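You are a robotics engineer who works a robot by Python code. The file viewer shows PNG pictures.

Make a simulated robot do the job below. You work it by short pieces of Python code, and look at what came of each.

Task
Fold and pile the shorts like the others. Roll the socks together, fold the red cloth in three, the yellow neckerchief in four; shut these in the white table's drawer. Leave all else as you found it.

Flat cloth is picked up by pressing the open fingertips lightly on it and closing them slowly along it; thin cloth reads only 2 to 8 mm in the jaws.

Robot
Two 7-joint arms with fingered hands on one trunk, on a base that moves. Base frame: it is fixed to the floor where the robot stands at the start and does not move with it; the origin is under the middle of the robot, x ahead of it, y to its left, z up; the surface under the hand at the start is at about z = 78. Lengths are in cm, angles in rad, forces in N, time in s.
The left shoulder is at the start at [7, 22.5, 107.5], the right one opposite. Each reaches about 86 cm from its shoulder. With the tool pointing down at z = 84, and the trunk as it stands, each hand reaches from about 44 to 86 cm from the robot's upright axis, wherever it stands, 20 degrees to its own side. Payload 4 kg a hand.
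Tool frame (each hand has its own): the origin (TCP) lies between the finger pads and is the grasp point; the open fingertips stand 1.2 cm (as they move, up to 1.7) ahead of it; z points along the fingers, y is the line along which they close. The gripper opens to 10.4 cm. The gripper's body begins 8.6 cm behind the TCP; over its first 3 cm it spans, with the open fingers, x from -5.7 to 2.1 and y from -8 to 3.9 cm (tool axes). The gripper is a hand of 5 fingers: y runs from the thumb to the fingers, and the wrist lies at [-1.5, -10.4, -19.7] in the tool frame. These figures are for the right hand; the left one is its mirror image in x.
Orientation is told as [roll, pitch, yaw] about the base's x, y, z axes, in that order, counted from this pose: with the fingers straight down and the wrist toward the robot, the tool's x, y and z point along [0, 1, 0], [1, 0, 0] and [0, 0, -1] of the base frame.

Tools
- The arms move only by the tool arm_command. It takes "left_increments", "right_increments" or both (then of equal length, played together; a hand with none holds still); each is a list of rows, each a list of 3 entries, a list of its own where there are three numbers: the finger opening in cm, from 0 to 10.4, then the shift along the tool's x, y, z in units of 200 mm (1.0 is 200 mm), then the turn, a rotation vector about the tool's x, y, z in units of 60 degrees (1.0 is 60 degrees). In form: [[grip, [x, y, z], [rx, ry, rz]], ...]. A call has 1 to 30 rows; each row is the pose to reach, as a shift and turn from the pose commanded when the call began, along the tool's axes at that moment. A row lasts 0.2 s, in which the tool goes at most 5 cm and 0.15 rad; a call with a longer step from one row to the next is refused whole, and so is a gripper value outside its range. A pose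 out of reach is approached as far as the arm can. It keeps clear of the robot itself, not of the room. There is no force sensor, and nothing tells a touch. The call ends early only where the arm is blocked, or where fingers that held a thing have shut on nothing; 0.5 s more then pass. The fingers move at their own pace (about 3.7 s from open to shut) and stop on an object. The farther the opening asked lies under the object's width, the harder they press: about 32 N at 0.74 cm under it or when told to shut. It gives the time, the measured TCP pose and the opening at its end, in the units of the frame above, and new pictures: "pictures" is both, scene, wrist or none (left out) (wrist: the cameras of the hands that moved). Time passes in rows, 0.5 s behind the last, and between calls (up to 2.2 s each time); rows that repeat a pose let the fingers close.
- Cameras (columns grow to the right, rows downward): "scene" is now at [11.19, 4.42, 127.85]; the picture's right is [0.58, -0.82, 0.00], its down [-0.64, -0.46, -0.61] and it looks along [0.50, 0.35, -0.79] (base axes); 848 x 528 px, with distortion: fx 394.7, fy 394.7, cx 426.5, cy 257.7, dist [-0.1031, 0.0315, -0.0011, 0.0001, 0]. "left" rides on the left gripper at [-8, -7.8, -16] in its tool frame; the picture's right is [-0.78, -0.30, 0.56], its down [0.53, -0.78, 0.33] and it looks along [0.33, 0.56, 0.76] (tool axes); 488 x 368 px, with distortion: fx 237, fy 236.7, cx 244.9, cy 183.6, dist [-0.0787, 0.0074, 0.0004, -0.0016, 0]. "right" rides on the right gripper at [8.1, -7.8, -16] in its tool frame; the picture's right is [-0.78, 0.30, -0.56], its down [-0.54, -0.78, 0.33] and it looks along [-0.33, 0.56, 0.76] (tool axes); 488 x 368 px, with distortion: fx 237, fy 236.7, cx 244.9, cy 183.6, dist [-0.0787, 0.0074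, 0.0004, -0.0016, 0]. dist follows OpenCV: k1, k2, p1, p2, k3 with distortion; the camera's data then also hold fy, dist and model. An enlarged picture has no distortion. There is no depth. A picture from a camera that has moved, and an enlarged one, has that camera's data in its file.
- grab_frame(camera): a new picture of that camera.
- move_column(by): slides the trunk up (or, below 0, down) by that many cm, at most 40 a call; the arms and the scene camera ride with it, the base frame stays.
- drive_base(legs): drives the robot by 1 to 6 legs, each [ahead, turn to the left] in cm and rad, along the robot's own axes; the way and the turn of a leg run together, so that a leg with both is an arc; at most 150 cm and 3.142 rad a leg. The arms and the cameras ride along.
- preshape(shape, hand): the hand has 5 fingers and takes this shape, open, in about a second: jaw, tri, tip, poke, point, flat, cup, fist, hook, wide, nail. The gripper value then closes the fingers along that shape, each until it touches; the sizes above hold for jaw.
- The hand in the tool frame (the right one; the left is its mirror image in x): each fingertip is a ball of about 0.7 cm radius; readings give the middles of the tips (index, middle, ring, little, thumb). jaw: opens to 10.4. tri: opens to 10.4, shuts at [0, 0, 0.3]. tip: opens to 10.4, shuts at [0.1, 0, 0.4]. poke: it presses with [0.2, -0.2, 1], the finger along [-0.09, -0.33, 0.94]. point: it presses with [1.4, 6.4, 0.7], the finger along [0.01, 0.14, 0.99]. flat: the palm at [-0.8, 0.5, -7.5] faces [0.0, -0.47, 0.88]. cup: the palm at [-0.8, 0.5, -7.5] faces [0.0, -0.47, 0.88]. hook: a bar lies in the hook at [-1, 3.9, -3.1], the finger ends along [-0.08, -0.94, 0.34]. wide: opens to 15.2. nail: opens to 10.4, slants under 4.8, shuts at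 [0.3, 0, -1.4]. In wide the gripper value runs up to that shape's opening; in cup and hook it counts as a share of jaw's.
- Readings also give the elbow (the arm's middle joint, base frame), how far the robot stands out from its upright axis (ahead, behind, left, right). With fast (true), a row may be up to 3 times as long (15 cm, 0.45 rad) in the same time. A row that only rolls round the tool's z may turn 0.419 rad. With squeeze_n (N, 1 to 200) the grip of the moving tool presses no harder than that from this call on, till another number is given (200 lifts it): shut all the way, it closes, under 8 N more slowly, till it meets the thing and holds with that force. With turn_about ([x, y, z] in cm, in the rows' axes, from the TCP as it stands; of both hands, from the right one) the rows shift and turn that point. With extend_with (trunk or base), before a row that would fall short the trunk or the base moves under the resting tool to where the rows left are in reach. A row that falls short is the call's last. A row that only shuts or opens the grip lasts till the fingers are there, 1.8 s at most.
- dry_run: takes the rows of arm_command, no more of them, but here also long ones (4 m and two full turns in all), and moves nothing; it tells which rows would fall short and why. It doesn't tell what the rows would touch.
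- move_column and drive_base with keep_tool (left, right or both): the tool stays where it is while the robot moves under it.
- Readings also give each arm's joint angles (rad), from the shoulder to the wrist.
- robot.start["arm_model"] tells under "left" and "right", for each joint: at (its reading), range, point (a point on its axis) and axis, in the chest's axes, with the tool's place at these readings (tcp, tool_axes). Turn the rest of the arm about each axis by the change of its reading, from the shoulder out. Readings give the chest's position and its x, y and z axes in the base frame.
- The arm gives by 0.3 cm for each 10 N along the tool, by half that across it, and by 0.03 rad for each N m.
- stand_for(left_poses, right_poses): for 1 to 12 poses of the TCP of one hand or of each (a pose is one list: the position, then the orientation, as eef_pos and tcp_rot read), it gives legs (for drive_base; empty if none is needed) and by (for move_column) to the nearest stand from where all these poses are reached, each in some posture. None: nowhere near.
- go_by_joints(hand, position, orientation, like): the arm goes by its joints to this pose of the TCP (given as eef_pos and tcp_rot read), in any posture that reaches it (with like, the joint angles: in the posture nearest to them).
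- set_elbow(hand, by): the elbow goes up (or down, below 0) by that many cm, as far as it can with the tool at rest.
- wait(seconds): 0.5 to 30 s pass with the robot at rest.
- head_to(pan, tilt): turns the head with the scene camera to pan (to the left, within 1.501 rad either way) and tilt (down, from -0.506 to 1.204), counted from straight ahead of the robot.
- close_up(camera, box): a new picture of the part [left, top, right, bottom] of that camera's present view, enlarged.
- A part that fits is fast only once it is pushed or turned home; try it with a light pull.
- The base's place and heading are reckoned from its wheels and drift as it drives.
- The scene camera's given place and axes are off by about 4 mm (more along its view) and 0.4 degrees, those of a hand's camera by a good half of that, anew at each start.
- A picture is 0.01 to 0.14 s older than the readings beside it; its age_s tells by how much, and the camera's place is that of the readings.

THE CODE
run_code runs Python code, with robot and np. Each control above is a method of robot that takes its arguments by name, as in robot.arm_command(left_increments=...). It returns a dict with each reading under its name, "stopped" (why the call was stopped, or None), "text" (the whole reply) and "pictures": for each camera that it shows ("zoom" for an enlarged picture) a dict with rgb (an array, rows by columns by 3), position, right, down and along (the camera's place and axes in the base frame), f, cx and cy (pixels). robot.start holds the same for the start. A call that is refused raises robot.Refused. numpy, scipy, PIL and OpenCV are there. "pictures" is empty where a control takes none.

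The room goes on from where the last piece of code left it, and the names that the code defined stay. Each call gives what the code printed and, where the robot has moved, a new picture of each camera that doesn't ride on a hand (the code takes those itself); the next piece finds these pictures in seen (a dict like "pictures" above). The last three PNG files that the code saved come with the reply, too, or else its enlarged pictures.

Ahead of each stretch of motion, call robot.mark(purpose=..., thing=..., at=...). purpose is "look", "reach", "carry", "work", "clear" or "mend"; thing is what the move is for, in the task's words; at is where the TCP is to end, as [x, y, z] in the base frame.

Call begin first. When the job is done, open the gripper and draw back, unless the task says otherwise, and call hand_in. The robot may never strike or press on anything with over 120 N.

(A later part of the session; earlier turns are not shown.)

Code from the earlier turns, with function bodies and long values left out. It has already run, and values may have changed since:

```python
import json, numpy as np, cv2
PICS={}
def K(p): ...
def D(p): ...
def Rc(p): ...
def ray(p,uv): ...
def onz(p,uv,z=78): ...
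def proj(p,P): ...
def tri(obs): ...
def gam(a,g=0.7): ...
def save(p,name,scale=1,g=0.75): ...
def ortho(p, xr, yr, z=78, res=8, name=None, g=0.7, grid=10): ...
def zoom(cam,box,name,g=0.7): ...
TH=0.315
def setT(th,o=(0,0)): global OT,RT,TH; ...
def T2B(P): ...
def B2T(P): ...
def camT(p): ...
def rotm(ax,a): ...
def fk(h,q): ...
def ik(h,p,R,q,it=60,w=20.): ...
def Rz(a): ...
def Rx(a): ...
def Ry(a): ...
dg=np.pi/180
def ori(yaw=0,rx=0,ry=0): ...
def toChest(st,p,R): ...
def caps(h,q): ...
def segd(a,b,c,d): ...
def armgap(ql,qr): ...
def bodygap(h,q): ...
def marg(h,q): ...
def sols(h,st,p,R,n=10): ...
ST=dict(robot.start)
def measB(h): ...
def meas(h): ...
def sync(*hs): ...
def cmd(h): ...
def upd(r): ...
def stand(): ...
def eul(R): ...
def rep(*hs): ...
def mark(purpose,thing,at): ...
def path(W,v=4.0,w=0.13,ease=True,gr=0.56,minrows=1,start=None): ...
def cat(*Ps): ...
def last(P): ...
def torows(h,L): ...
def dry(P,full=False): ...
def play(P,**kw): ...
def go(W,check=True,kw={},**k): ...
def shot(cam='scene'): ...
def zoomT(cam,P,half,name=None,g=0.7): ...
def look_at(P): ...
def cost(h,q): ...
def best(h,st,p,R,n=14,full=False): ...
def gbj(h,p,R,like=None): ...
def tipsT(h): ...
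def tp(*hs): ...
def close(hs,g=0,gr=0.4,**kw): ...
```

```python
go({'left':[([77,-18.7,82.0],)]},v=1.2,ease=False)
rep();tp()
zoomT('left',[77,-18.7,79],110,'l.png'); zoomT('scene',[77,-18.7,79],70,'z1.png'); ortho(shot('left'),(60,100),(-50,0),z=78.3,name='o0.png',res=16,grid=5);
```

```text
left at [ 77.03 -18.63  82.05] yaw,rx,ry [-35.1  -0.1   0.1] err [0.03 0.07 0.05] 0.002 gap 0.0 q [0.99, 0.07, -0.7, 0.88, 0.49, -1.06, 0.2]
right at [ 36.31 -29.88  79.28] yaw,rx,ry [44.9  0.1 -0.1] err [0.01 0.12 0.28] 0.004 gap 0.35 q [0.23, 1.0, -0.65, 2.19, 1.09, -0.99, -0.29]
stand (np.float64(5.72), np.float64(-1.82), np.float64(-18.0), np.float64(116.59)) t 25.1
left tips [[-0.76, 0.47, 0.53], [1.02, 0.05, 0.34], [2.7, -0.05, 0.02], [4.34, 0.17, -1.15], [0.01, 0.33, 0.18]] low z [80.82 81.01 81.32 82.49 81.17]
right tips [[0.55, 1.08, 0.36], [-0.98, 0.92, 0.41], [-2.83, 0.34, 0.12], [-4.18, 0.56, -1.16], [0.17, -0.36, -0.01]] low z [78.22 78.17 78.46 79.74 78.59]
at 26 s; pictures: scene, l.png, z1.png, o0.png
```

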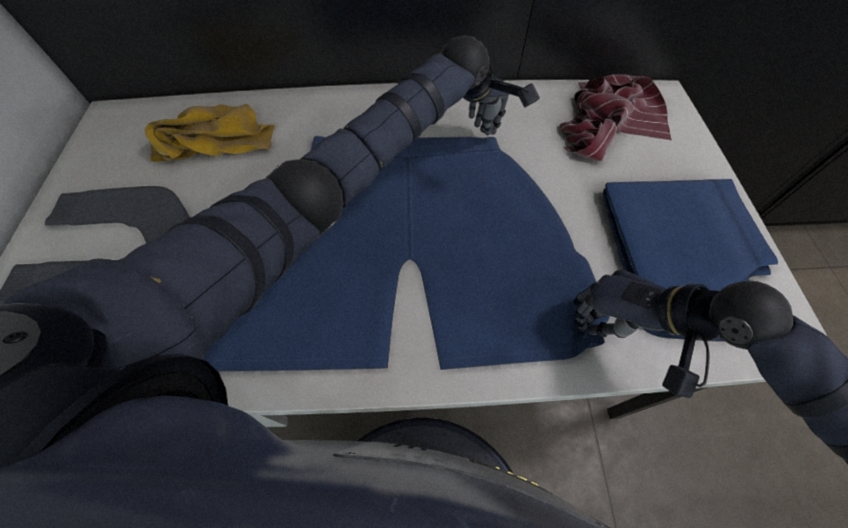

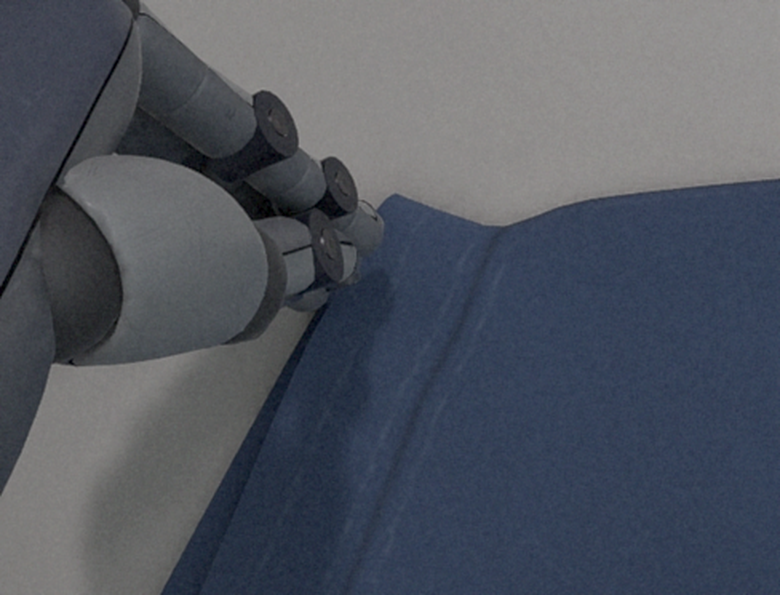

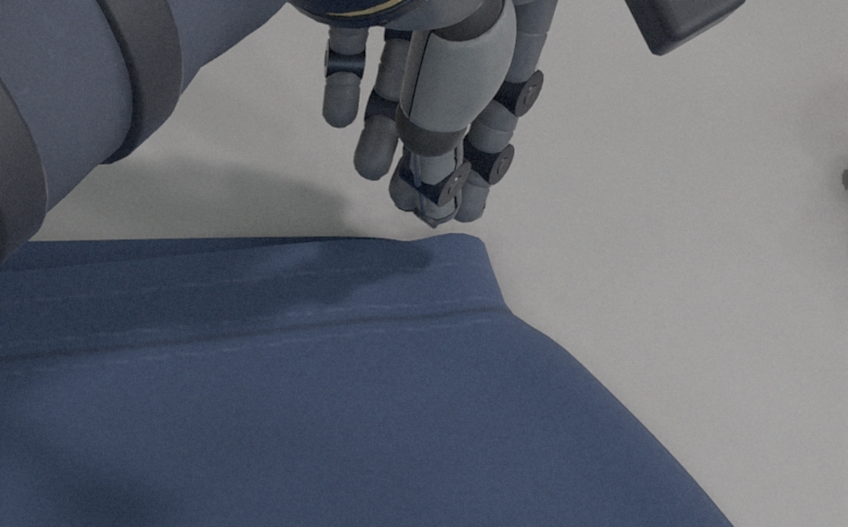

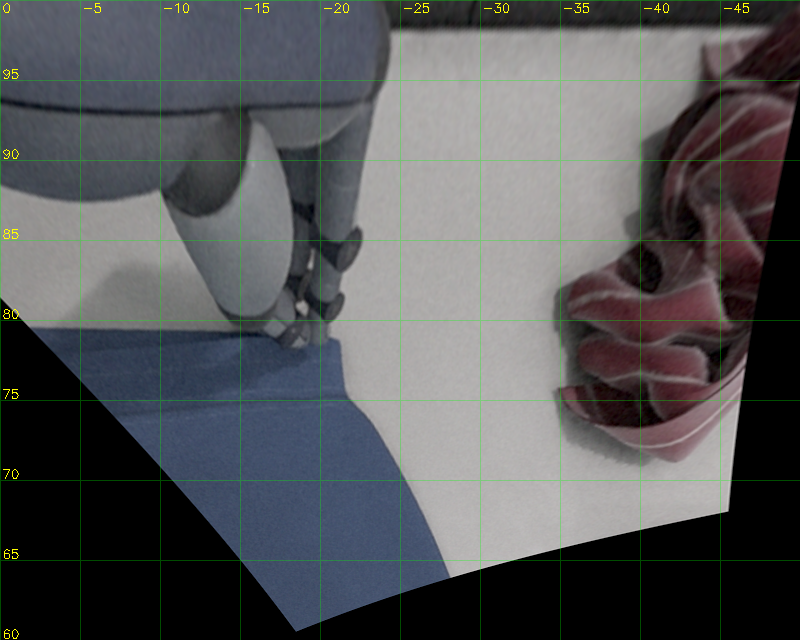

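```python
def tilt(R,ax=0,ay=0): return R@Rx(ax*dg)@Ry(ay*dg)   # about tool axes; ax<0 lowers the thumb
Rl=tilt(ori(-10),-1.0)
print((Rl@np.array([0,-4,0])).round(2))
mark('mend','shorts',[73.2,-19,79])
P=path({'left':[([73.2,-19,81.5],Rl,7),([73.2,-19,79.0],Rl,7)]},v=2); dry(P)
play(P); rep('left');tp('left')
zoomT('left',[73.2,-19,79],110,'l0.png')
close(['left']); rep('left');tp('left')
zoomT('left',[73.2,-19,79],110,'l.png'); zoomT('scene',[75,-18.7,79],70,'z1.png');
```

```text
[-3.94  0.69 -0.07]
dry(16 rows): every row is in reach
left fingertips at the last pose, as now bent (base frame): [[76.3, 3.9, 78.5], [75.3, 5.7, 78.7], [75.4, 7.3, 79.0], [75.5, 9.0, 80.2], [75.4, 4.6, 78.9]]
left at [ 73.18 -19.01  79.31] yaw,rx,ry [-10.   -0.2  -1.2] err [-0.02 -0.01  0.31] 0.004 gap 6.86 q [0.86, 0.02, -0.77, 1.04, 0.1, -1.24, 0.82]
stand (np.float64(5.66), np.float64(-1.8), np.float64(-18.0), np.float64(116.58)) t 29.2
left tips [[-0.58, 4.25, 0.37], [1.08, 4.22, 0.31], [2.72, 4.3, 0.01], [4.3, 4.35, -1.3], [0.11, -4.39, 0.27]] low z [78.33 78.39 78.69 80.   78.25]
left at [ 73.16 -19.07  79.35] yaw,rx,ry [-10.1  -0.2  -1.4] err [-0.04 -0.07  0.35] 0.007 gap 0.55 q [0.86, 0.03, -0.77, 1.05, 0.1, -1.23, 0.82]
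stand (np.float64(5.65), np.float64(-1.82), np.float64(-18.01), np.float64(116.58)) t 36.5
left tips [[-0.4, 1.27, 0.36], [1.03, 0.96, 0.25], [2.84, 0.64, 0.08], [4.3, 0.72, -1.17], [-0.33, -0.22, -0.01]] low z [78.32 78.42 78.59 79.84 78.65]
at 36 s; pictures: scene, l0.png, l.png, z1.png
```

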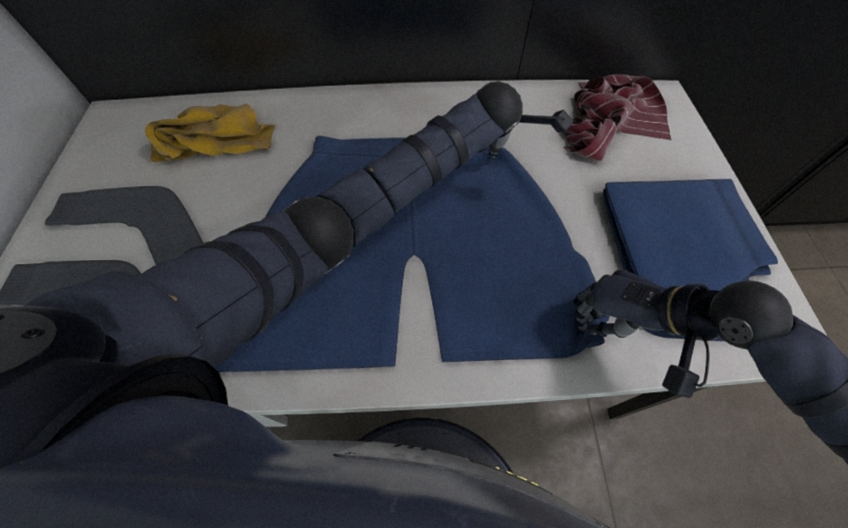

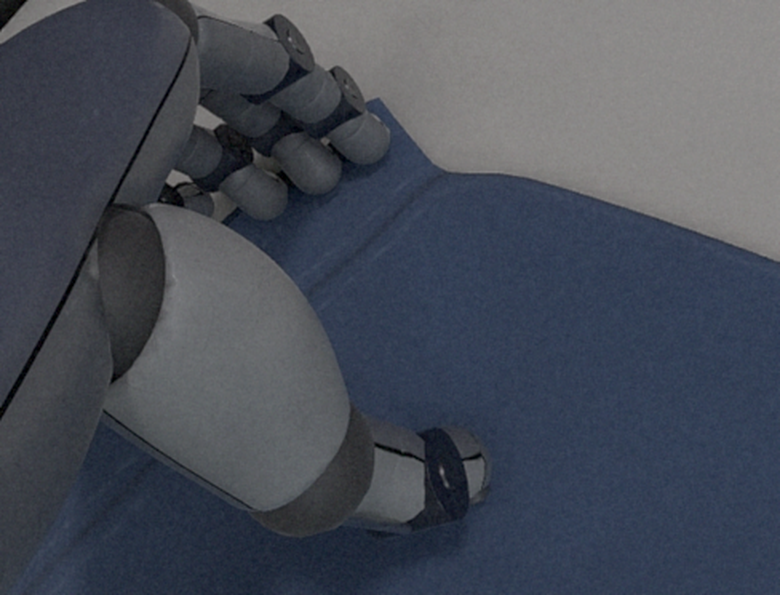

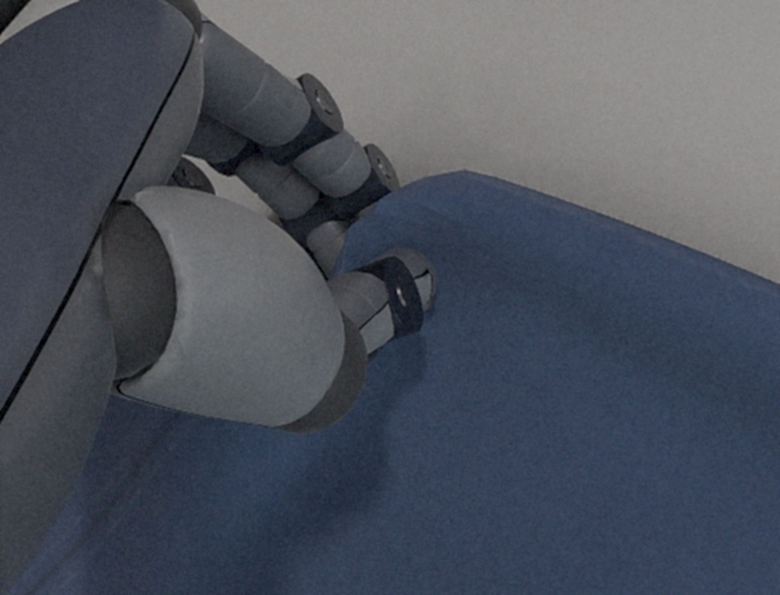

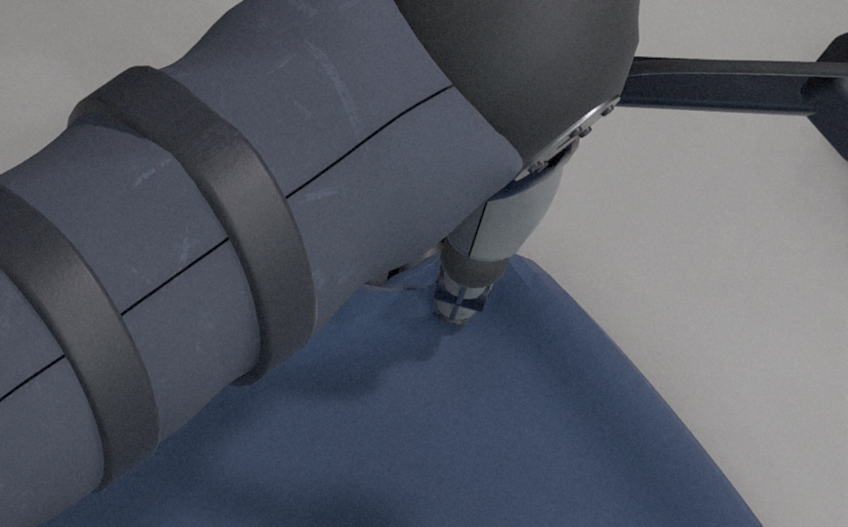

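```python
mark('work','shorts',[74,-3,94])
W={'left':[([73.2,-18.5,81.5],Rl),([73,-16,85],Rl),([73,-10,90.5],ori(-12,-10)),([73,-4,93.5],ori(-14,-20))],
   'right':[([36.3,-28.5,82.5],ori(45)),([36.6,-22.5,89],ori(45)),([37.2,-14,97],ori(45)),([38,-7,101.5],ori(45))]}
P=path(W,v=2.5); dry(P); play(P); rep()
ps=shot(); ortho(ps,(20,100),(-45,45),z=78.2,name='o0.png',res=11,grid=5)
pl=shot('left');pr=shot('right'); save(pl,'l.png',2); save(pr,'r.png',2)
```

```text
dry(16 rows): every row is in reach
left fingertips at the last pose, as now bent (base frame): [[72.0, 18.4, 93.4], [71.6, 19.7, 93.0], [71.1, 21.5, 92.5], [71.0, 23.3, 93.3], [70.5, 18.5, 93.6]]
right fingertips at the last pose, as now bent (base frame): [[38.3, 6.2, 101.1], [39.6, 5.5, 101.1], [41.0, 4.2, 101.4], [42.3, 3.7, 102.7], [38.0, 4.8, 101.5]]
left at [73.04 -4.06 93.5 ] yaw,rx,ry [-13.9 -19.9  -0.3] err [ 0.04 -0.06  0.  ] 0.005 gap 0.23 q [0.7, 0.45, -0.37, 1.69, 0.59, -1.37, 0.62]
right at [ 37.95  -6.95 101.48] yaw,rx,ry [44.9  0.1 -0.1] err [-0.05  0.05 -0.02] 0.002 gap 0.35 q [1.11, 0.25, -1.0, 2.35, 1.05, -1.72, 0.67]
stand (np.float64(5.78), np.float64(-1.86), np.float64(-18.01), np.float64(116.55)) t 40.2
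at 41 s; pictures: scene, o0.png, l.png, r.png
```

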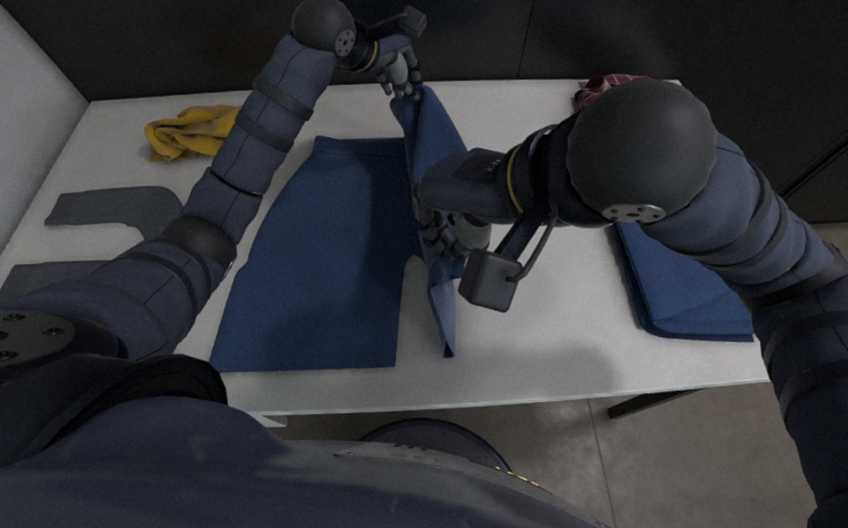

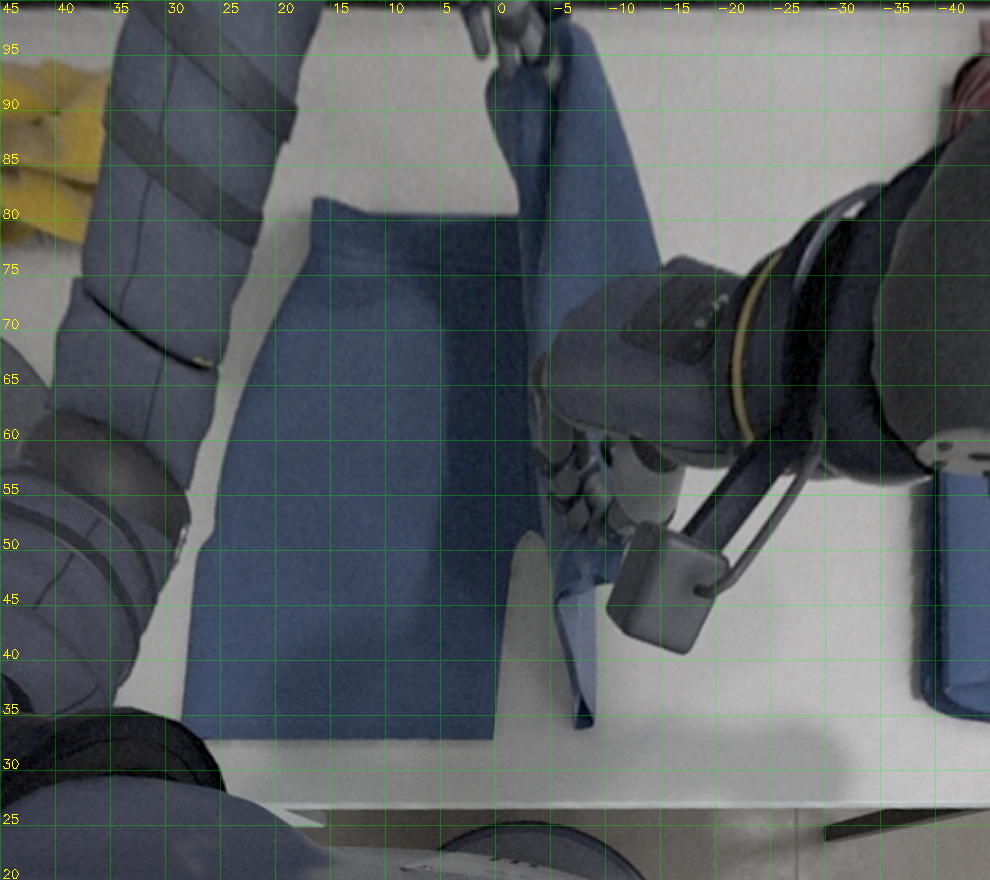

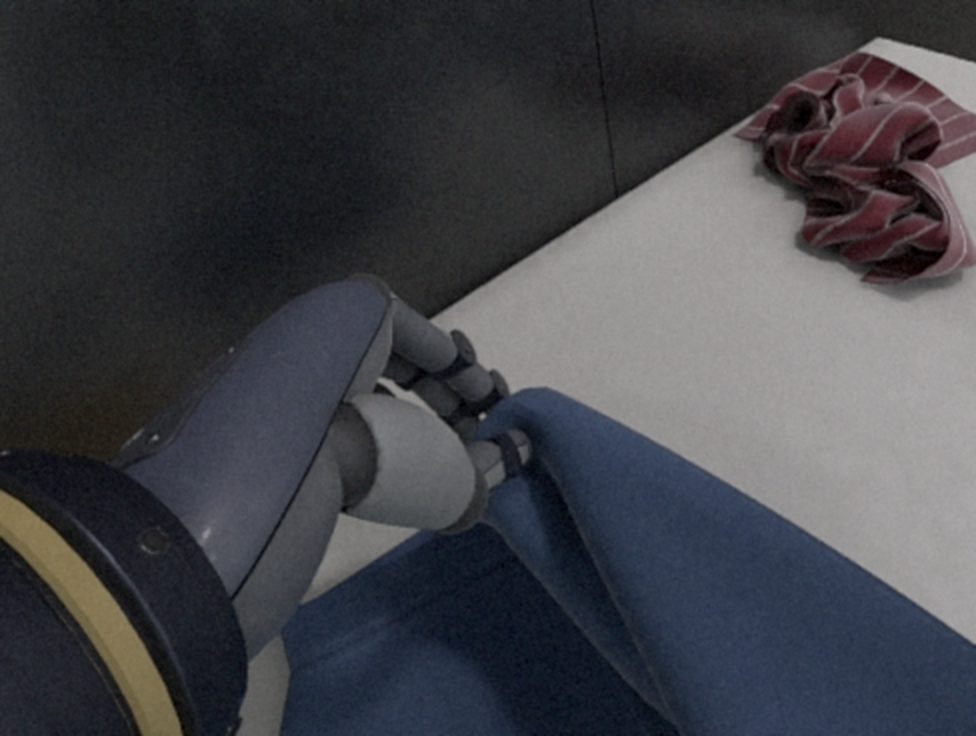

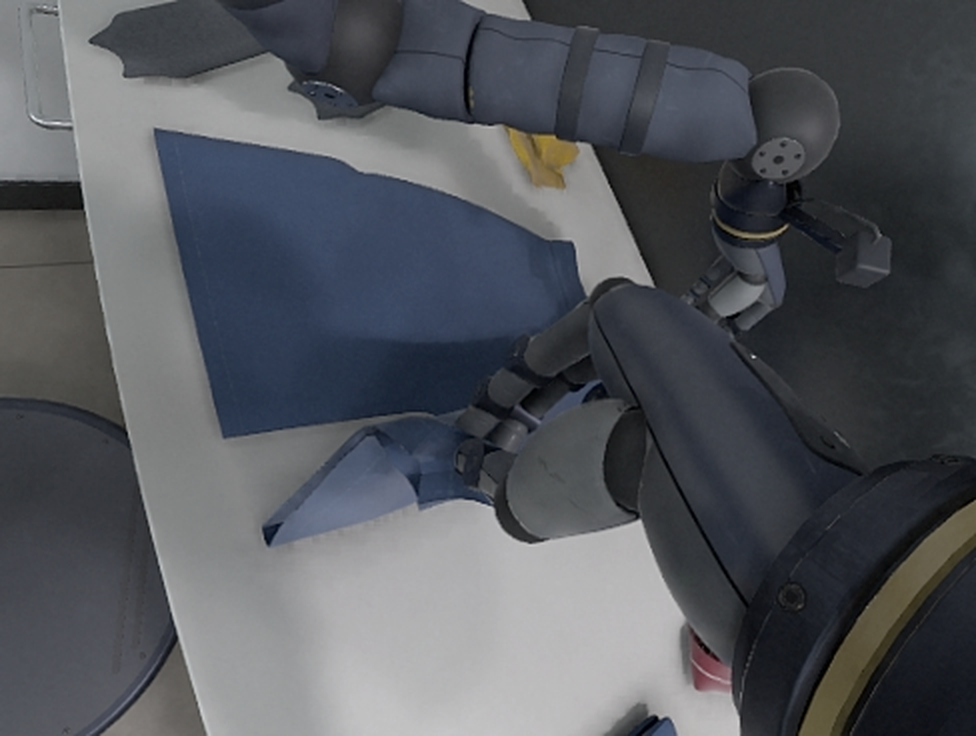

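```python
print(B2T(ST['left_elbow']),B2T(ST['right_elbow']))
mark('work','shorts',[74,13.5,81.5])
W={'left':[([73.3,3,92],ori(-12,-32)),([73.7,9.5,87],ori(-10,-45)),([74,13.5,82],ori(-8,-58))],
   'right':[([39,-2,102],ori(45)),([40.5,2,98.5],ori(47)),([41.5,4.5,95],ori(50))]}
P=path(W,v=2.2); r=dry(P)
st=stand()
ql=np.array(ST['left_joint angles']);qr=np.array(ST['right_joint angles'])
for a,b in zip(P['left'],P['right']):
    ql,e1=ik('left',*toChest(st,a[0],a[1]),ql);qr,e2=ik('right',*toChest(st,b[0],b[1]),qr)
print(ql.round(2),qr.round(2),e1,e2,armgap(ql,qr),fk('left',ql)[2][3][2]+st[3])
```

```text
[43.28817587 24.07309347 94.7       ] [ 31.55332789 -40.66668906 103.1       ]
dry(12 rows): every row is in reach
left fingertips at the last pose, as now bent (base frame): [[67.6, 35.3, 82.4], [67.1, 36.2, 81.0], [66.4, 37.3, 79.7], [66.2, 39.2, 79.1], [66.0, 35.5, 82.3]]
right fingertips at the last pose, as now bent (base frame): [[38.0, 18.3, 94.6], [39.3, 17.6, 94.7], [40.8, 16.5, 94.9], [42.2, 16.1, 96.2], [37.8, 16.8, 95.0]]
[ 0.24  0.52  0.2   1.28  1.52 -0.97 -0.1 ] [ 1.07 -0.01 -1.27  2.04  0.82 -1.52  0.61] 0.003248408528884529 0.006495200398185931 8.99180614252709 89.48185329104606
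at 41 s; pictures: scene
```

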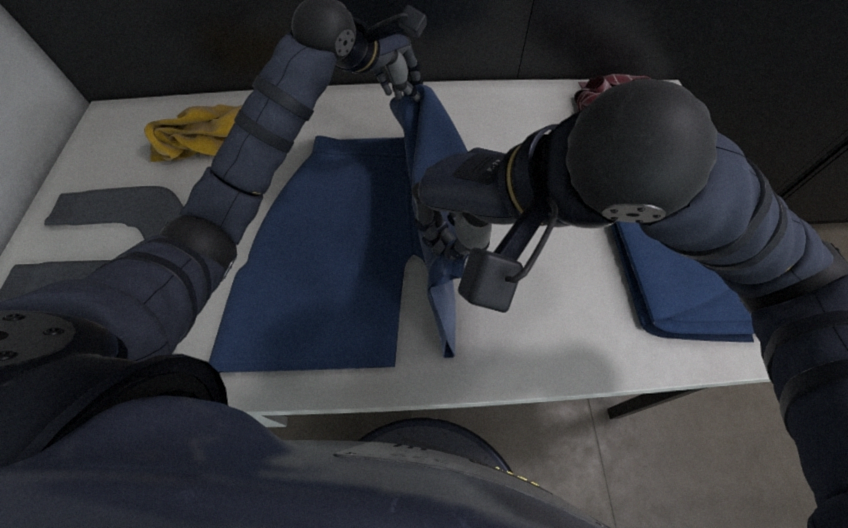

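```python
W={'left':[([73.3,3,92],ori(-12,-30)),([73.7,9.5,87.5],ori(-10,-42)),([74,13.5,83],ori(-8,-52))],
   'right':[([39,-2,102],ori(45)),([40.5,2,98.5],ori(47)),([41.5,4.5,95.5],ori(50))]}
go(W,v=2.2); rep(); tp('left'); print(B2T(ST['left_elbow']))
ps=shot(); ortho(ps,(20,100),(-45,45),z=78.2,name='o0.png',res=11,grid=5)
pl=shot('left');pr=shot('right'); save(pl,'l.png',2); save(pr,'r.png',2)
```

```text
left at [74.   13.49 82.97] yaw,rx,ry [ -7.5 -52.   -0.5] err [-0.   -0.01 -0.03] 0.006 gap 0.2 q [0.23, 0.56, 0.17, 1.37, 1.39, -0.96, 0.02]
right at [41.53  4.51 95.5 ] yaw,rx,ry [50.  -0.2 -0. ] err [0.03 0.01 0.  ] 0.003 gap 0.35 q [1.17, 0.01, -1.32, 2.04, 0.88, -1.46, 0.68]
stand (np.float64(5.76), np.float64(-1.85), np.float64(-18.0), np.float64(116.6)) t 44.1
left tips [[-0.53, 1.31, 0.47], [1.13, 0.84, 0.36], [2.79, 0.28, -0.01], [4.3, 0.54, -1.31], [-0.42, -0.23, 0.04]] low z [82.54 81.26 80.13 79.79 82.55]
[32.86362795 31.78210122 90.1       ]
at 44 s; pictures: scene, o0.png, l.png, r.png
```

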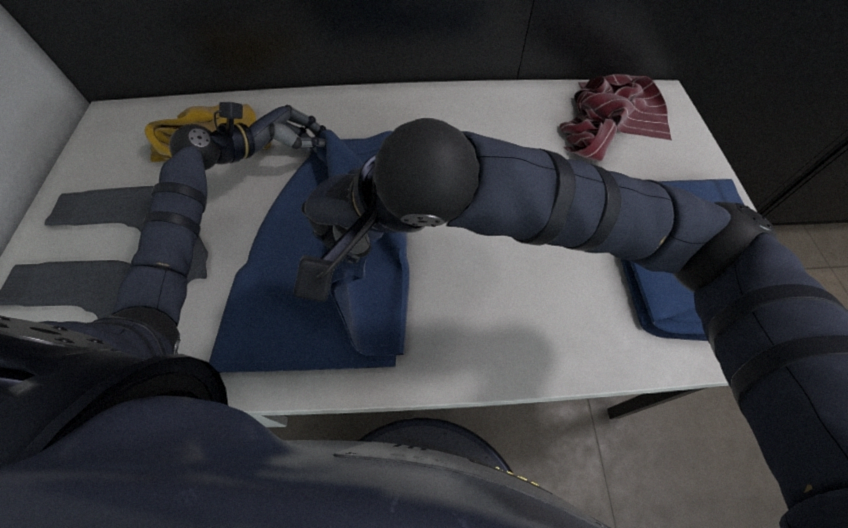

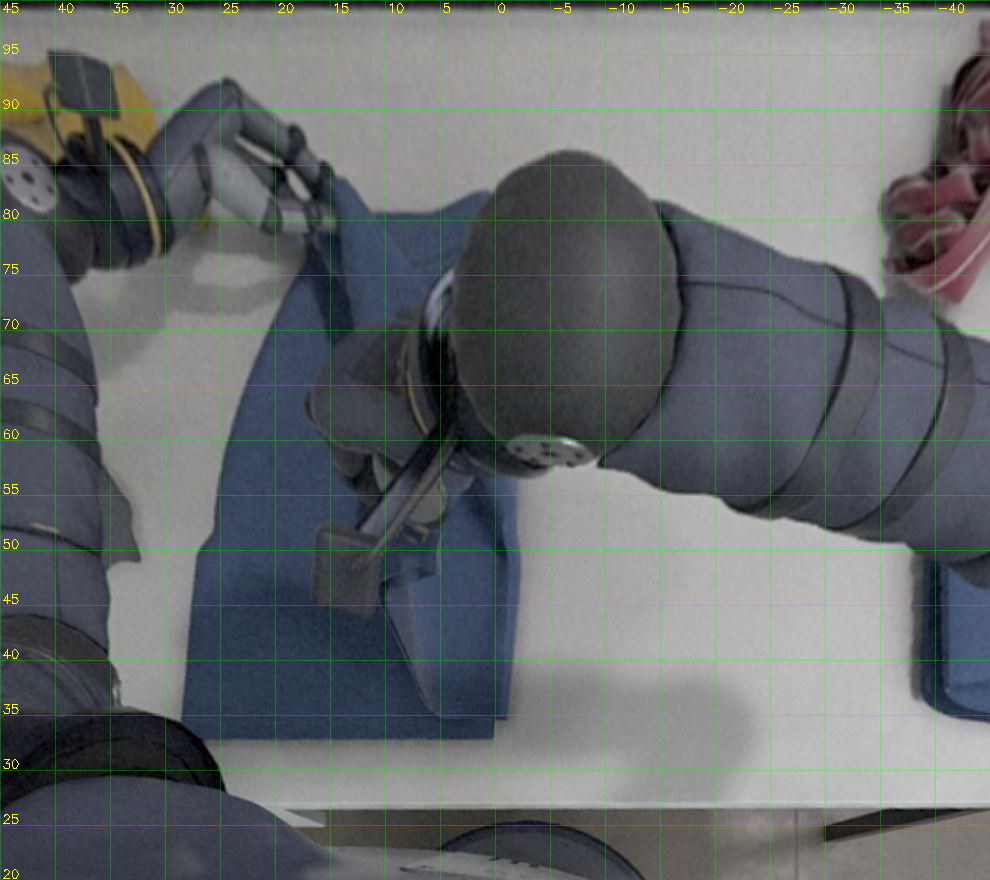

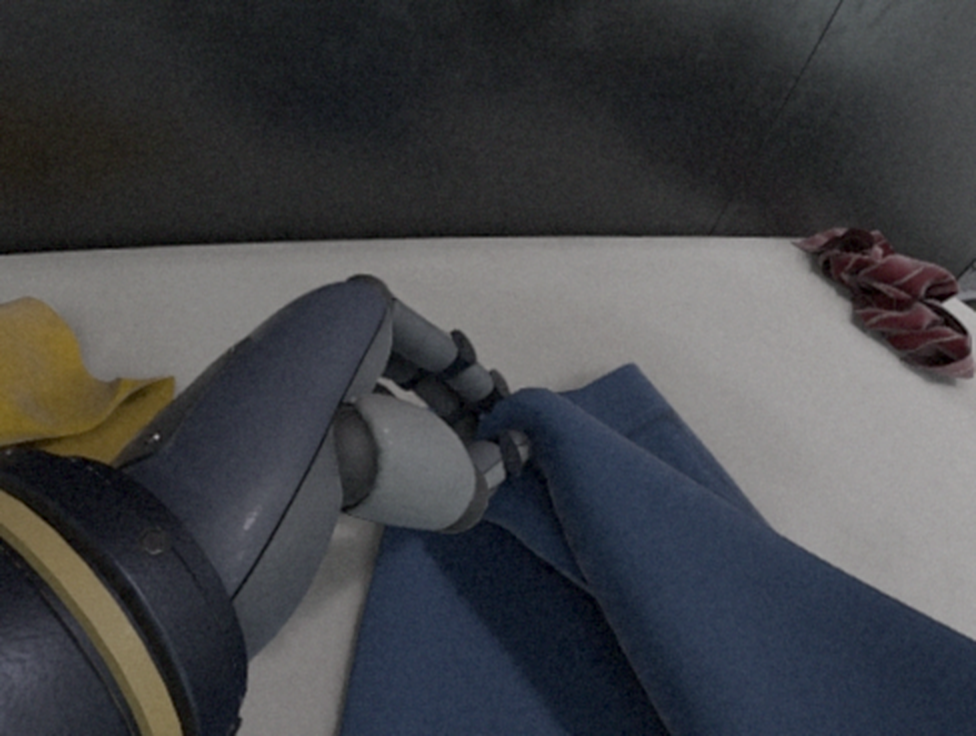

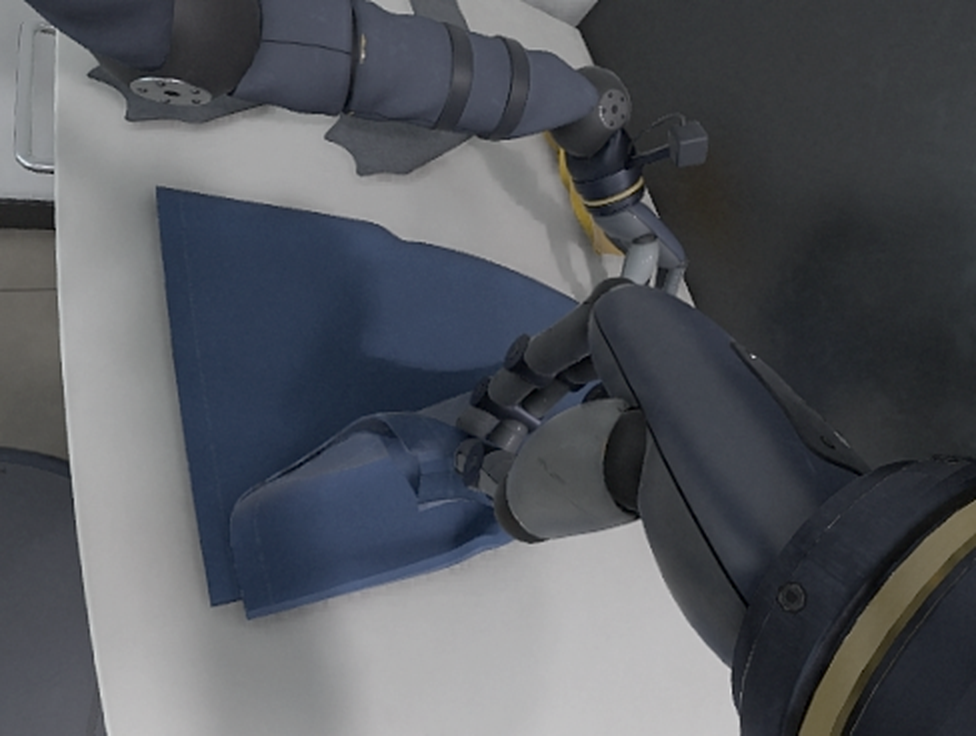

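```python
mark('clear','shorts',[66,22,100])
P=path({'left':[([74,13.8,83],None,3.5),([73.5,18,86],ori(-8,-48),6),([66,22,100],ori(-8,-10),7)]},v=3.5); dry(P); play(P); rep()
ps=shot(); ortho(ps,(20,100),(-45,45),z=78.2,name='o0.png',res=11,grid=5)
pl=shot('left');pr=shot('right'); save(pl,'l.png',2)
for h in (10,15,20,25,30):
    st=(5.8,-1.85,h,116.6)
    print(h,best('right',st,[41.5,4.5,95.5],ori(50)),best('right',st,[36.3,25,82],ori(50,-35)),best('right',st,[36.3,25,82],ori(70,-45)))
```

```text
dry(21 rows): every row is in reach
left fingertips at the last pose, as now bent (base frame): [[57.3, 40.9, 99.6], [56.7, 42.5, 99.4], [55.8, 44.1, 99.5], [55.6, 45.8, 100.5], [55.8, 40.9, 100.1]]
left at [ 65.98  22.01 100.  ] yaw,rx,ry [ -8.  -10.1   0.1] err [-0.02  0.01  0.  ] 0.002 gap 7.1 q [0.26, 1.13, 0.13, 1.99, 1.09, -1.44, 0.57]
right at [41.53  4.5  95.5 ] yaw,rx,ry [49.8 -0.1  0.1] err [ 0.03 -0.    0.  ] 0.003 gap 0.35 q [1.17, 0.01, -1.32, 2.04, 0.88, -1.46, 0.68]
stand (np.float64(5.77), np.float64(-1.85), np.float64(-18.0), np.float64(116.6)) t 50.2
10 ([1.28, 0.53, -1.36, 2.41, 0.87, -1.5, 1.1], 0.1, 8.9) None None
15 ([1.28, 0.63, -1.36, 2.48, 0.86, -1.52, 1.15], 0.04, 9.0) None None
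20 None ([1.35, -0.33, -1.79, 1.35, 1.09, -1.65, 1.09], 0.07, 17.7) ([1.33, -0.37, -1.76, 1.16, 1.26, -1.62, 0.62], 0.03, 18.5)
25 None ([1.23, -0.22, -1.67, 1.43, 0.94, -1.78, 1.09], 0.19, 18.4) ([1.26, -0.25, -1.66, 1.26, 1.17, -1.7, 0.67], 0.15, 19.9)
30 None ([1.23, -0.12, -1.65, 1.51, 0.95, -1.81, 1.15], 0.2, 19.4) ([1.24, -0.14, -1.62, 1.35, 1.14, -1.74, 0.73], 0.26, 21.3)
at 50 s; pictures: scene, o0.png, l.png
```

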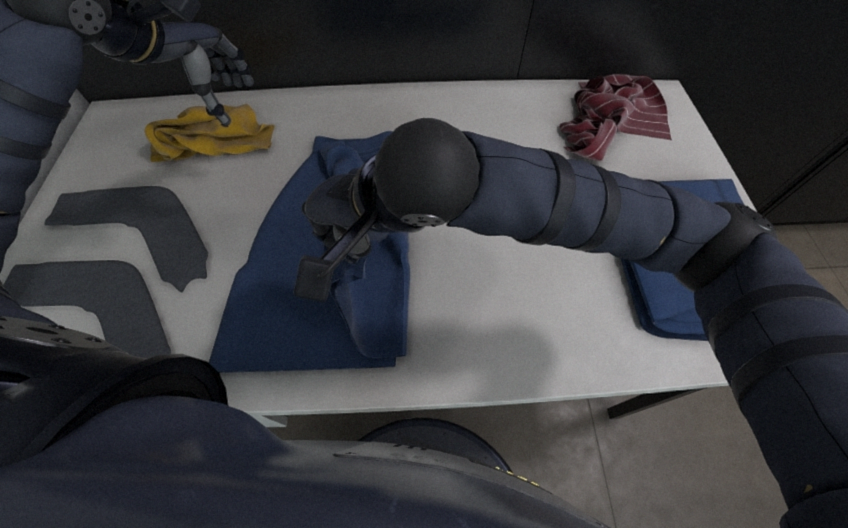

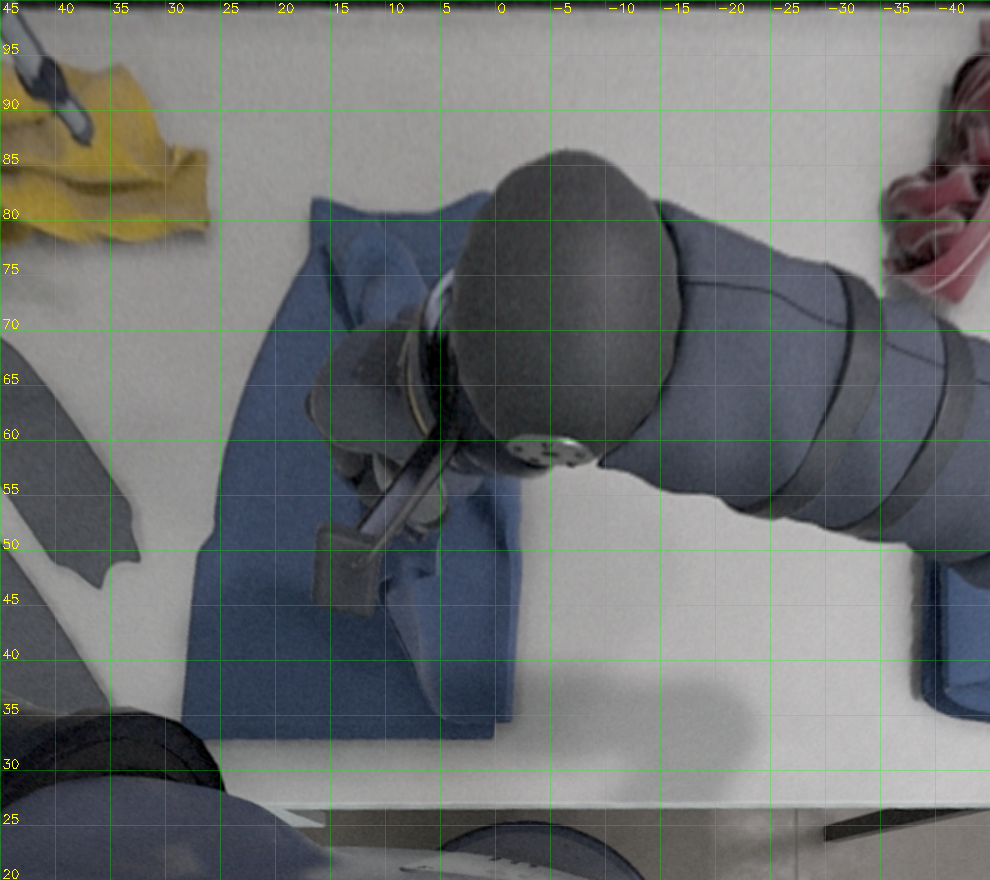

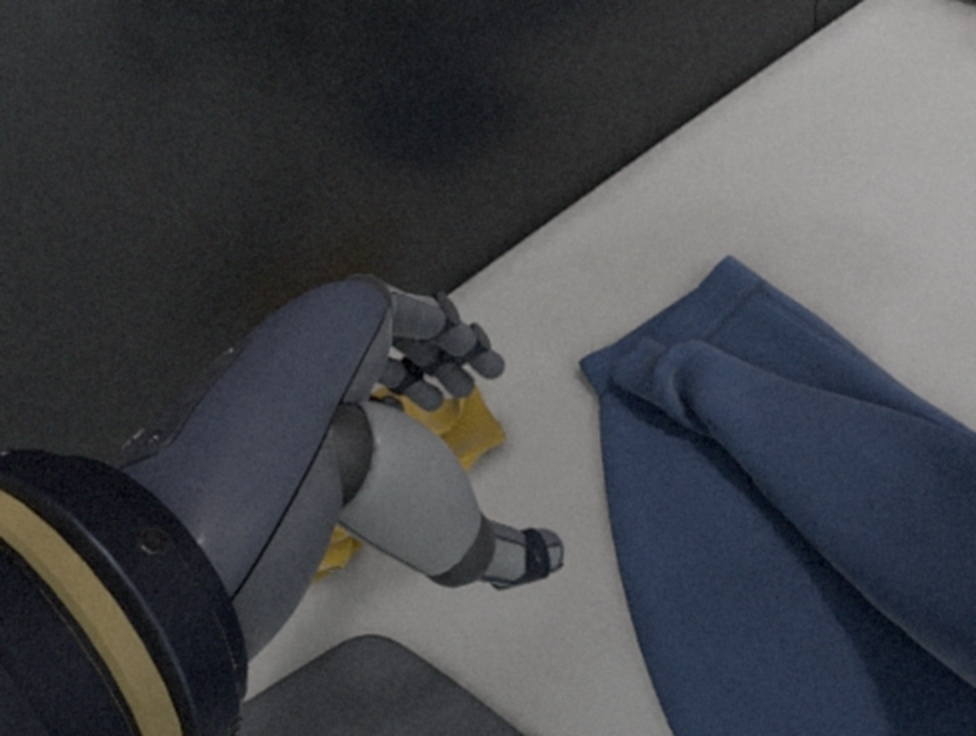

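```python
mark('work','shorts',[36.3,25,82])
print(best('right',(5.8,-1.85,27,116.6),[40,11,91.5],ori(58,-10)))
P=path({'right':[([40,11,91.5],ori(58,-10))]},v=2.2); r=dry(P)
if 'every row' in r['text']:
    play(P); before=meas('right')
    r=upd(robot.drive_base(legs=[[0,45*dg]],keep_tool='right')); print(r['text'][:200]); sync(); rep()
    look_at([52,10,78]); sync()
    ps=shot(); ortho(ps,(20,100),(-45,45),z=78.2,name='o0.png',res=11,grid=5)
    pr=shot('right'); save(pr,'r.png',2)
```

```text
([1.26, 0.54, -1.44, 2.38, 0.86, -1.65, 1.17], 0.13, 10.7)
dry(6 rows): every row is in reach
right fingertips at the last pose, as now bent (base frame): [[34.4, 24.0, 90.9], [35.8, 23.4, 91.2], [37.4, 22.6, 91.6], [38.8, 22.7, 93.0], [34.4, 22.5, 91.5]]
time_s: 58.7
left_eef_pos: [14.28, 64.3, 100.02]
left_tcp_rot: [-0.171, -0.026, 0.932]
left_finger_gap: 7.14
left_shape: jaw
left_fingertips: [[-0.71, 4.14, 0.35], [1.05, 4.2, 0.38], [2.74, 4.32, -0.0
left at [ 33.5   56.71 100.02] yaw,rx,ry [35.7 -7.1 -6.9] err [0. 0. 0.] 0.0 gap 7.14 q [0.26, 1.13, 0.13, 2.0, 1.09, -1.44, 0.57]
right at [40.38  9.83 91.49] yaw,rx,ry [ 56.  -10.2   0.3] err [0. 0. 0.] 0.0 gap 0.35 q [1.34, 0.55, -1.51, 2.38, 0.88, -1.6, 1.22]
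stand (np.float64(5.78), np.float64(-1.85), np.float64(25.04), np.float64(116.63)) t 58.7
at 60 s; pictures: scene, o0.png, r.png
```

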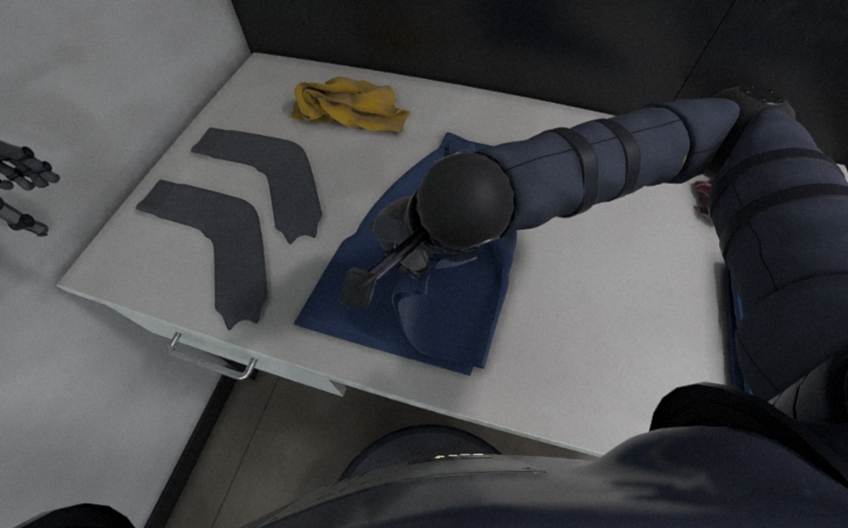

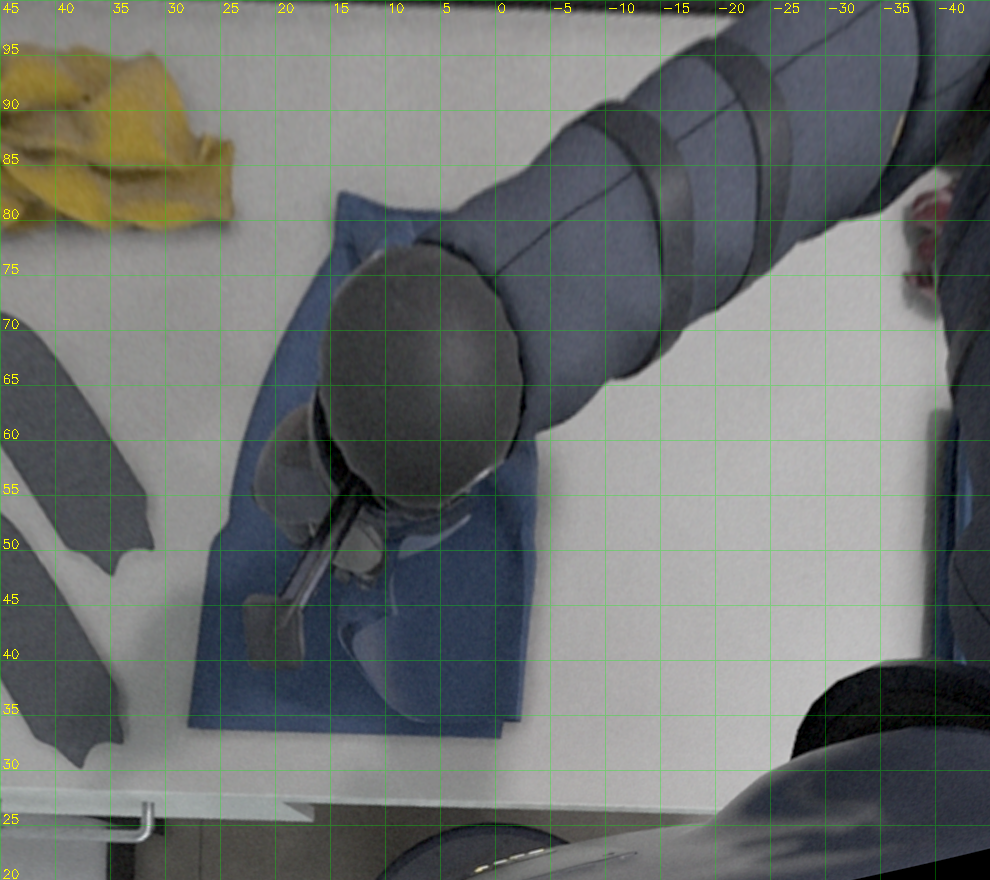

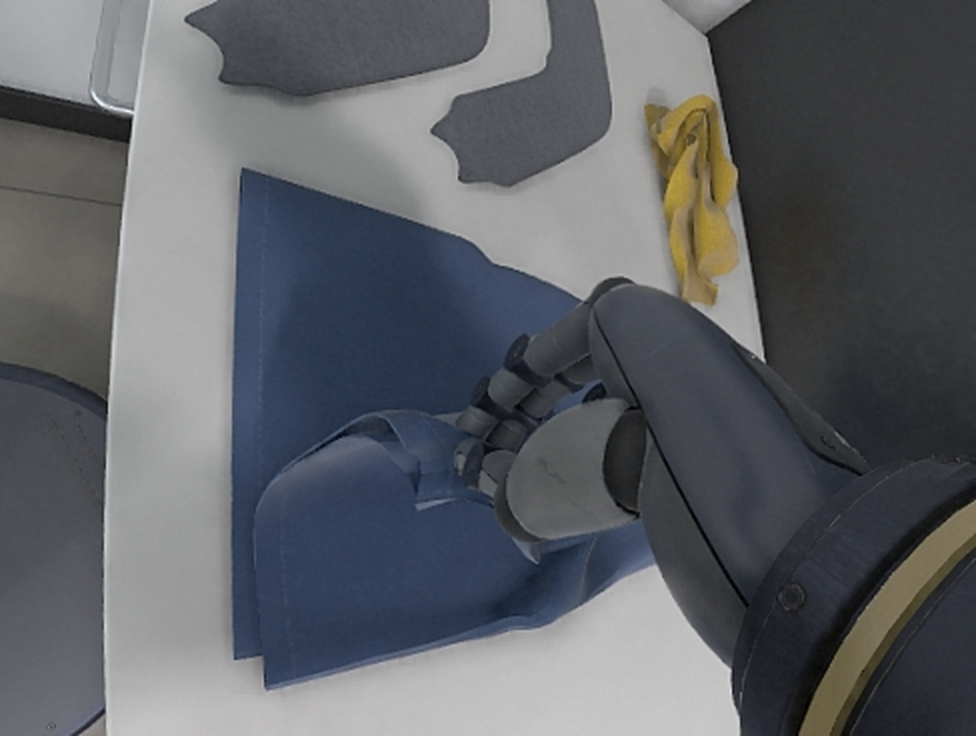

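```python
from scipy.ndimage import map_coordinates,gaussian_filter1d,gaussian_filter
from scipy.optimize import least_squares
EDG={'near':26.4,'far':99.3,'right':-70.6,'left':74.3}
def edgepts(p,rad=5):
    g=gaussian_filter(p['rgb'].astype(float),(0.6,0.6,0)); gray=g.mean(2); H,Wd=gray.shape; out=[]
    ts=np.arange(-rad,rad,0.05)
    for nm,val in EDG.items():
        if nm in('near','far'): base=[np.array([val,y,78.]) for y in np.arange(-66,72,2.)]; n=np.array([-1.,0,0]) if nm=='near' else np.array([1.,0,0])
        else: base=[np.array([x,val,78.]) for x in np.arange(30,97,1.5)]; n=np.array([0,-1.,0]) if nm=='right' else np.array([0,1.,0])
        for b in base:
            P=b+ts[:,None]*n; uv=proj(p,P)
            if uv.min()<2 or uv[:,0].max()>Wd-3 or uv[:,1].max()>H-3: continue
            v=map_coordinates(gray,[uv[:,1],uv[:,0]],order=1); d=gaussian_filter1d(v,3,order=1)
            sc=d if nm=='left' else -d
            if nm=='left': sc=np.abs(d)
            i=np.argmax(sc[20:-20])+20
            inner=np.array([map_coordinates(g[...,c],[uv[i-18:i-10,1],uv[i-18:i-10,0]],order=1).mean() for c in range(3)])
            if inner.mean()<65 or np.ptp(inner)>0.12*inner.mean(): continue
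            if sc[i]<(0.25 if nm=='left' else 0.9): continue
            out.append((nm,P[i]))
    return out
def register(p=None,apply=True,rad=5):
    p=p or shot(); E=edgepts(p,rad); c=np.array(stand()[:2])
    def res(x):
        M=Rz(x[2])[:2,:2]; r=[]
        for nm,P in E:
            Q=M@(P[:2]-c)+c+x[:2]; r.append((Q[0] if nm in('near','far') else Q[1])-EDG[nm])
        return np.r_[r,0.02*x[0],0.02*x[1]]
    x=np.zeros(3)
    for fs in(1.5,0.5,0.2): x=least_squares(res,x,loss='cauchy',f_scale=fs).x
    r=res(x)[:-2]
    print('reg dX,dY,deg',x[:2].round(2),round(x[2]/dg,2),{nm:(int(sum((abs(r[i])<0.6) for i,e in enumerate(E) if e[0]==nm)),round(float(np.median([r[i] for i,e in enumerate(E) if e[0]==nm and abs(r[i])<0.9] or [9])),2)) for nm in EDG})
    if apply:
        cB=T2B([c[0],c[1],0]); th=TH-x[2]; o=cB-Rz(th)@np.array([c[0]+x[0],c[1]+x[1],0]); setT(th,o[:2])
    return x
for k in('s0','s1'):
    E=edgepts(camT(PICS[k])); print(k,{nm:np.median([P[0 if nm in('near','far') else 1] for n_,P in E if n_==nm] or [0]).round(2) for nm in EDG})
register(); register()
rep()
ps=shot(); ortho(ps,(15,105),(-45,85),z=78.0,name='o0.png',res=8,grid=5)
ortho(shot('right'),(20,70),(-15,45),z=78.2,name='o1.png',res=14,grid=5);
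```

```text
s0 {'near': np.float64(26.15), 'far': np.float64(99.55), 'right': np.float64(0.0), 'left': np.float64(74.1)}
s1 {'near': np.float64(26.1), 'far': np.float64(99.6), 'right': np.float64(-71.15), 'left': np.float64(0.0)}
reg dX,dY,deg [-0.16  0.36] 1.69 {'near': (27, -0.02), 'far': (46, 0.05), 'right': (0, 9.0), 'left': (45, -0.01)}
reg dX,dY,deg [ 0.   -0.05] -0.0 {'near': (24, 0.0), 'far': (45, 0.05), 'right': (0, 9.0), 'left': (40, 0.0)}
left at [31.61 57.81 99.98] yaw,rx,ry [37.2 -7.  -7.2] err [0. 0. 0.] 0.0 gap 7.14 q [0.26, 1.13, 0.13, 2.0, 1.09, -1.44, 0.57]
right at [39.86 11.15 91.48] yaw,rx,ry [ 57.7 -10.2  -0. ] err [0. 0. 0.] 0.0 gap 0.35 q [1.34, 0.55, -1.51, 2.38, 0.88, -1.6, 1.22]
stand (np.float64(5.6), np.float64(-1.52), np.float64(26.69), np.float64(116.63)) t 60.0
at 60 s; pictures: o0.png, o1.png
```

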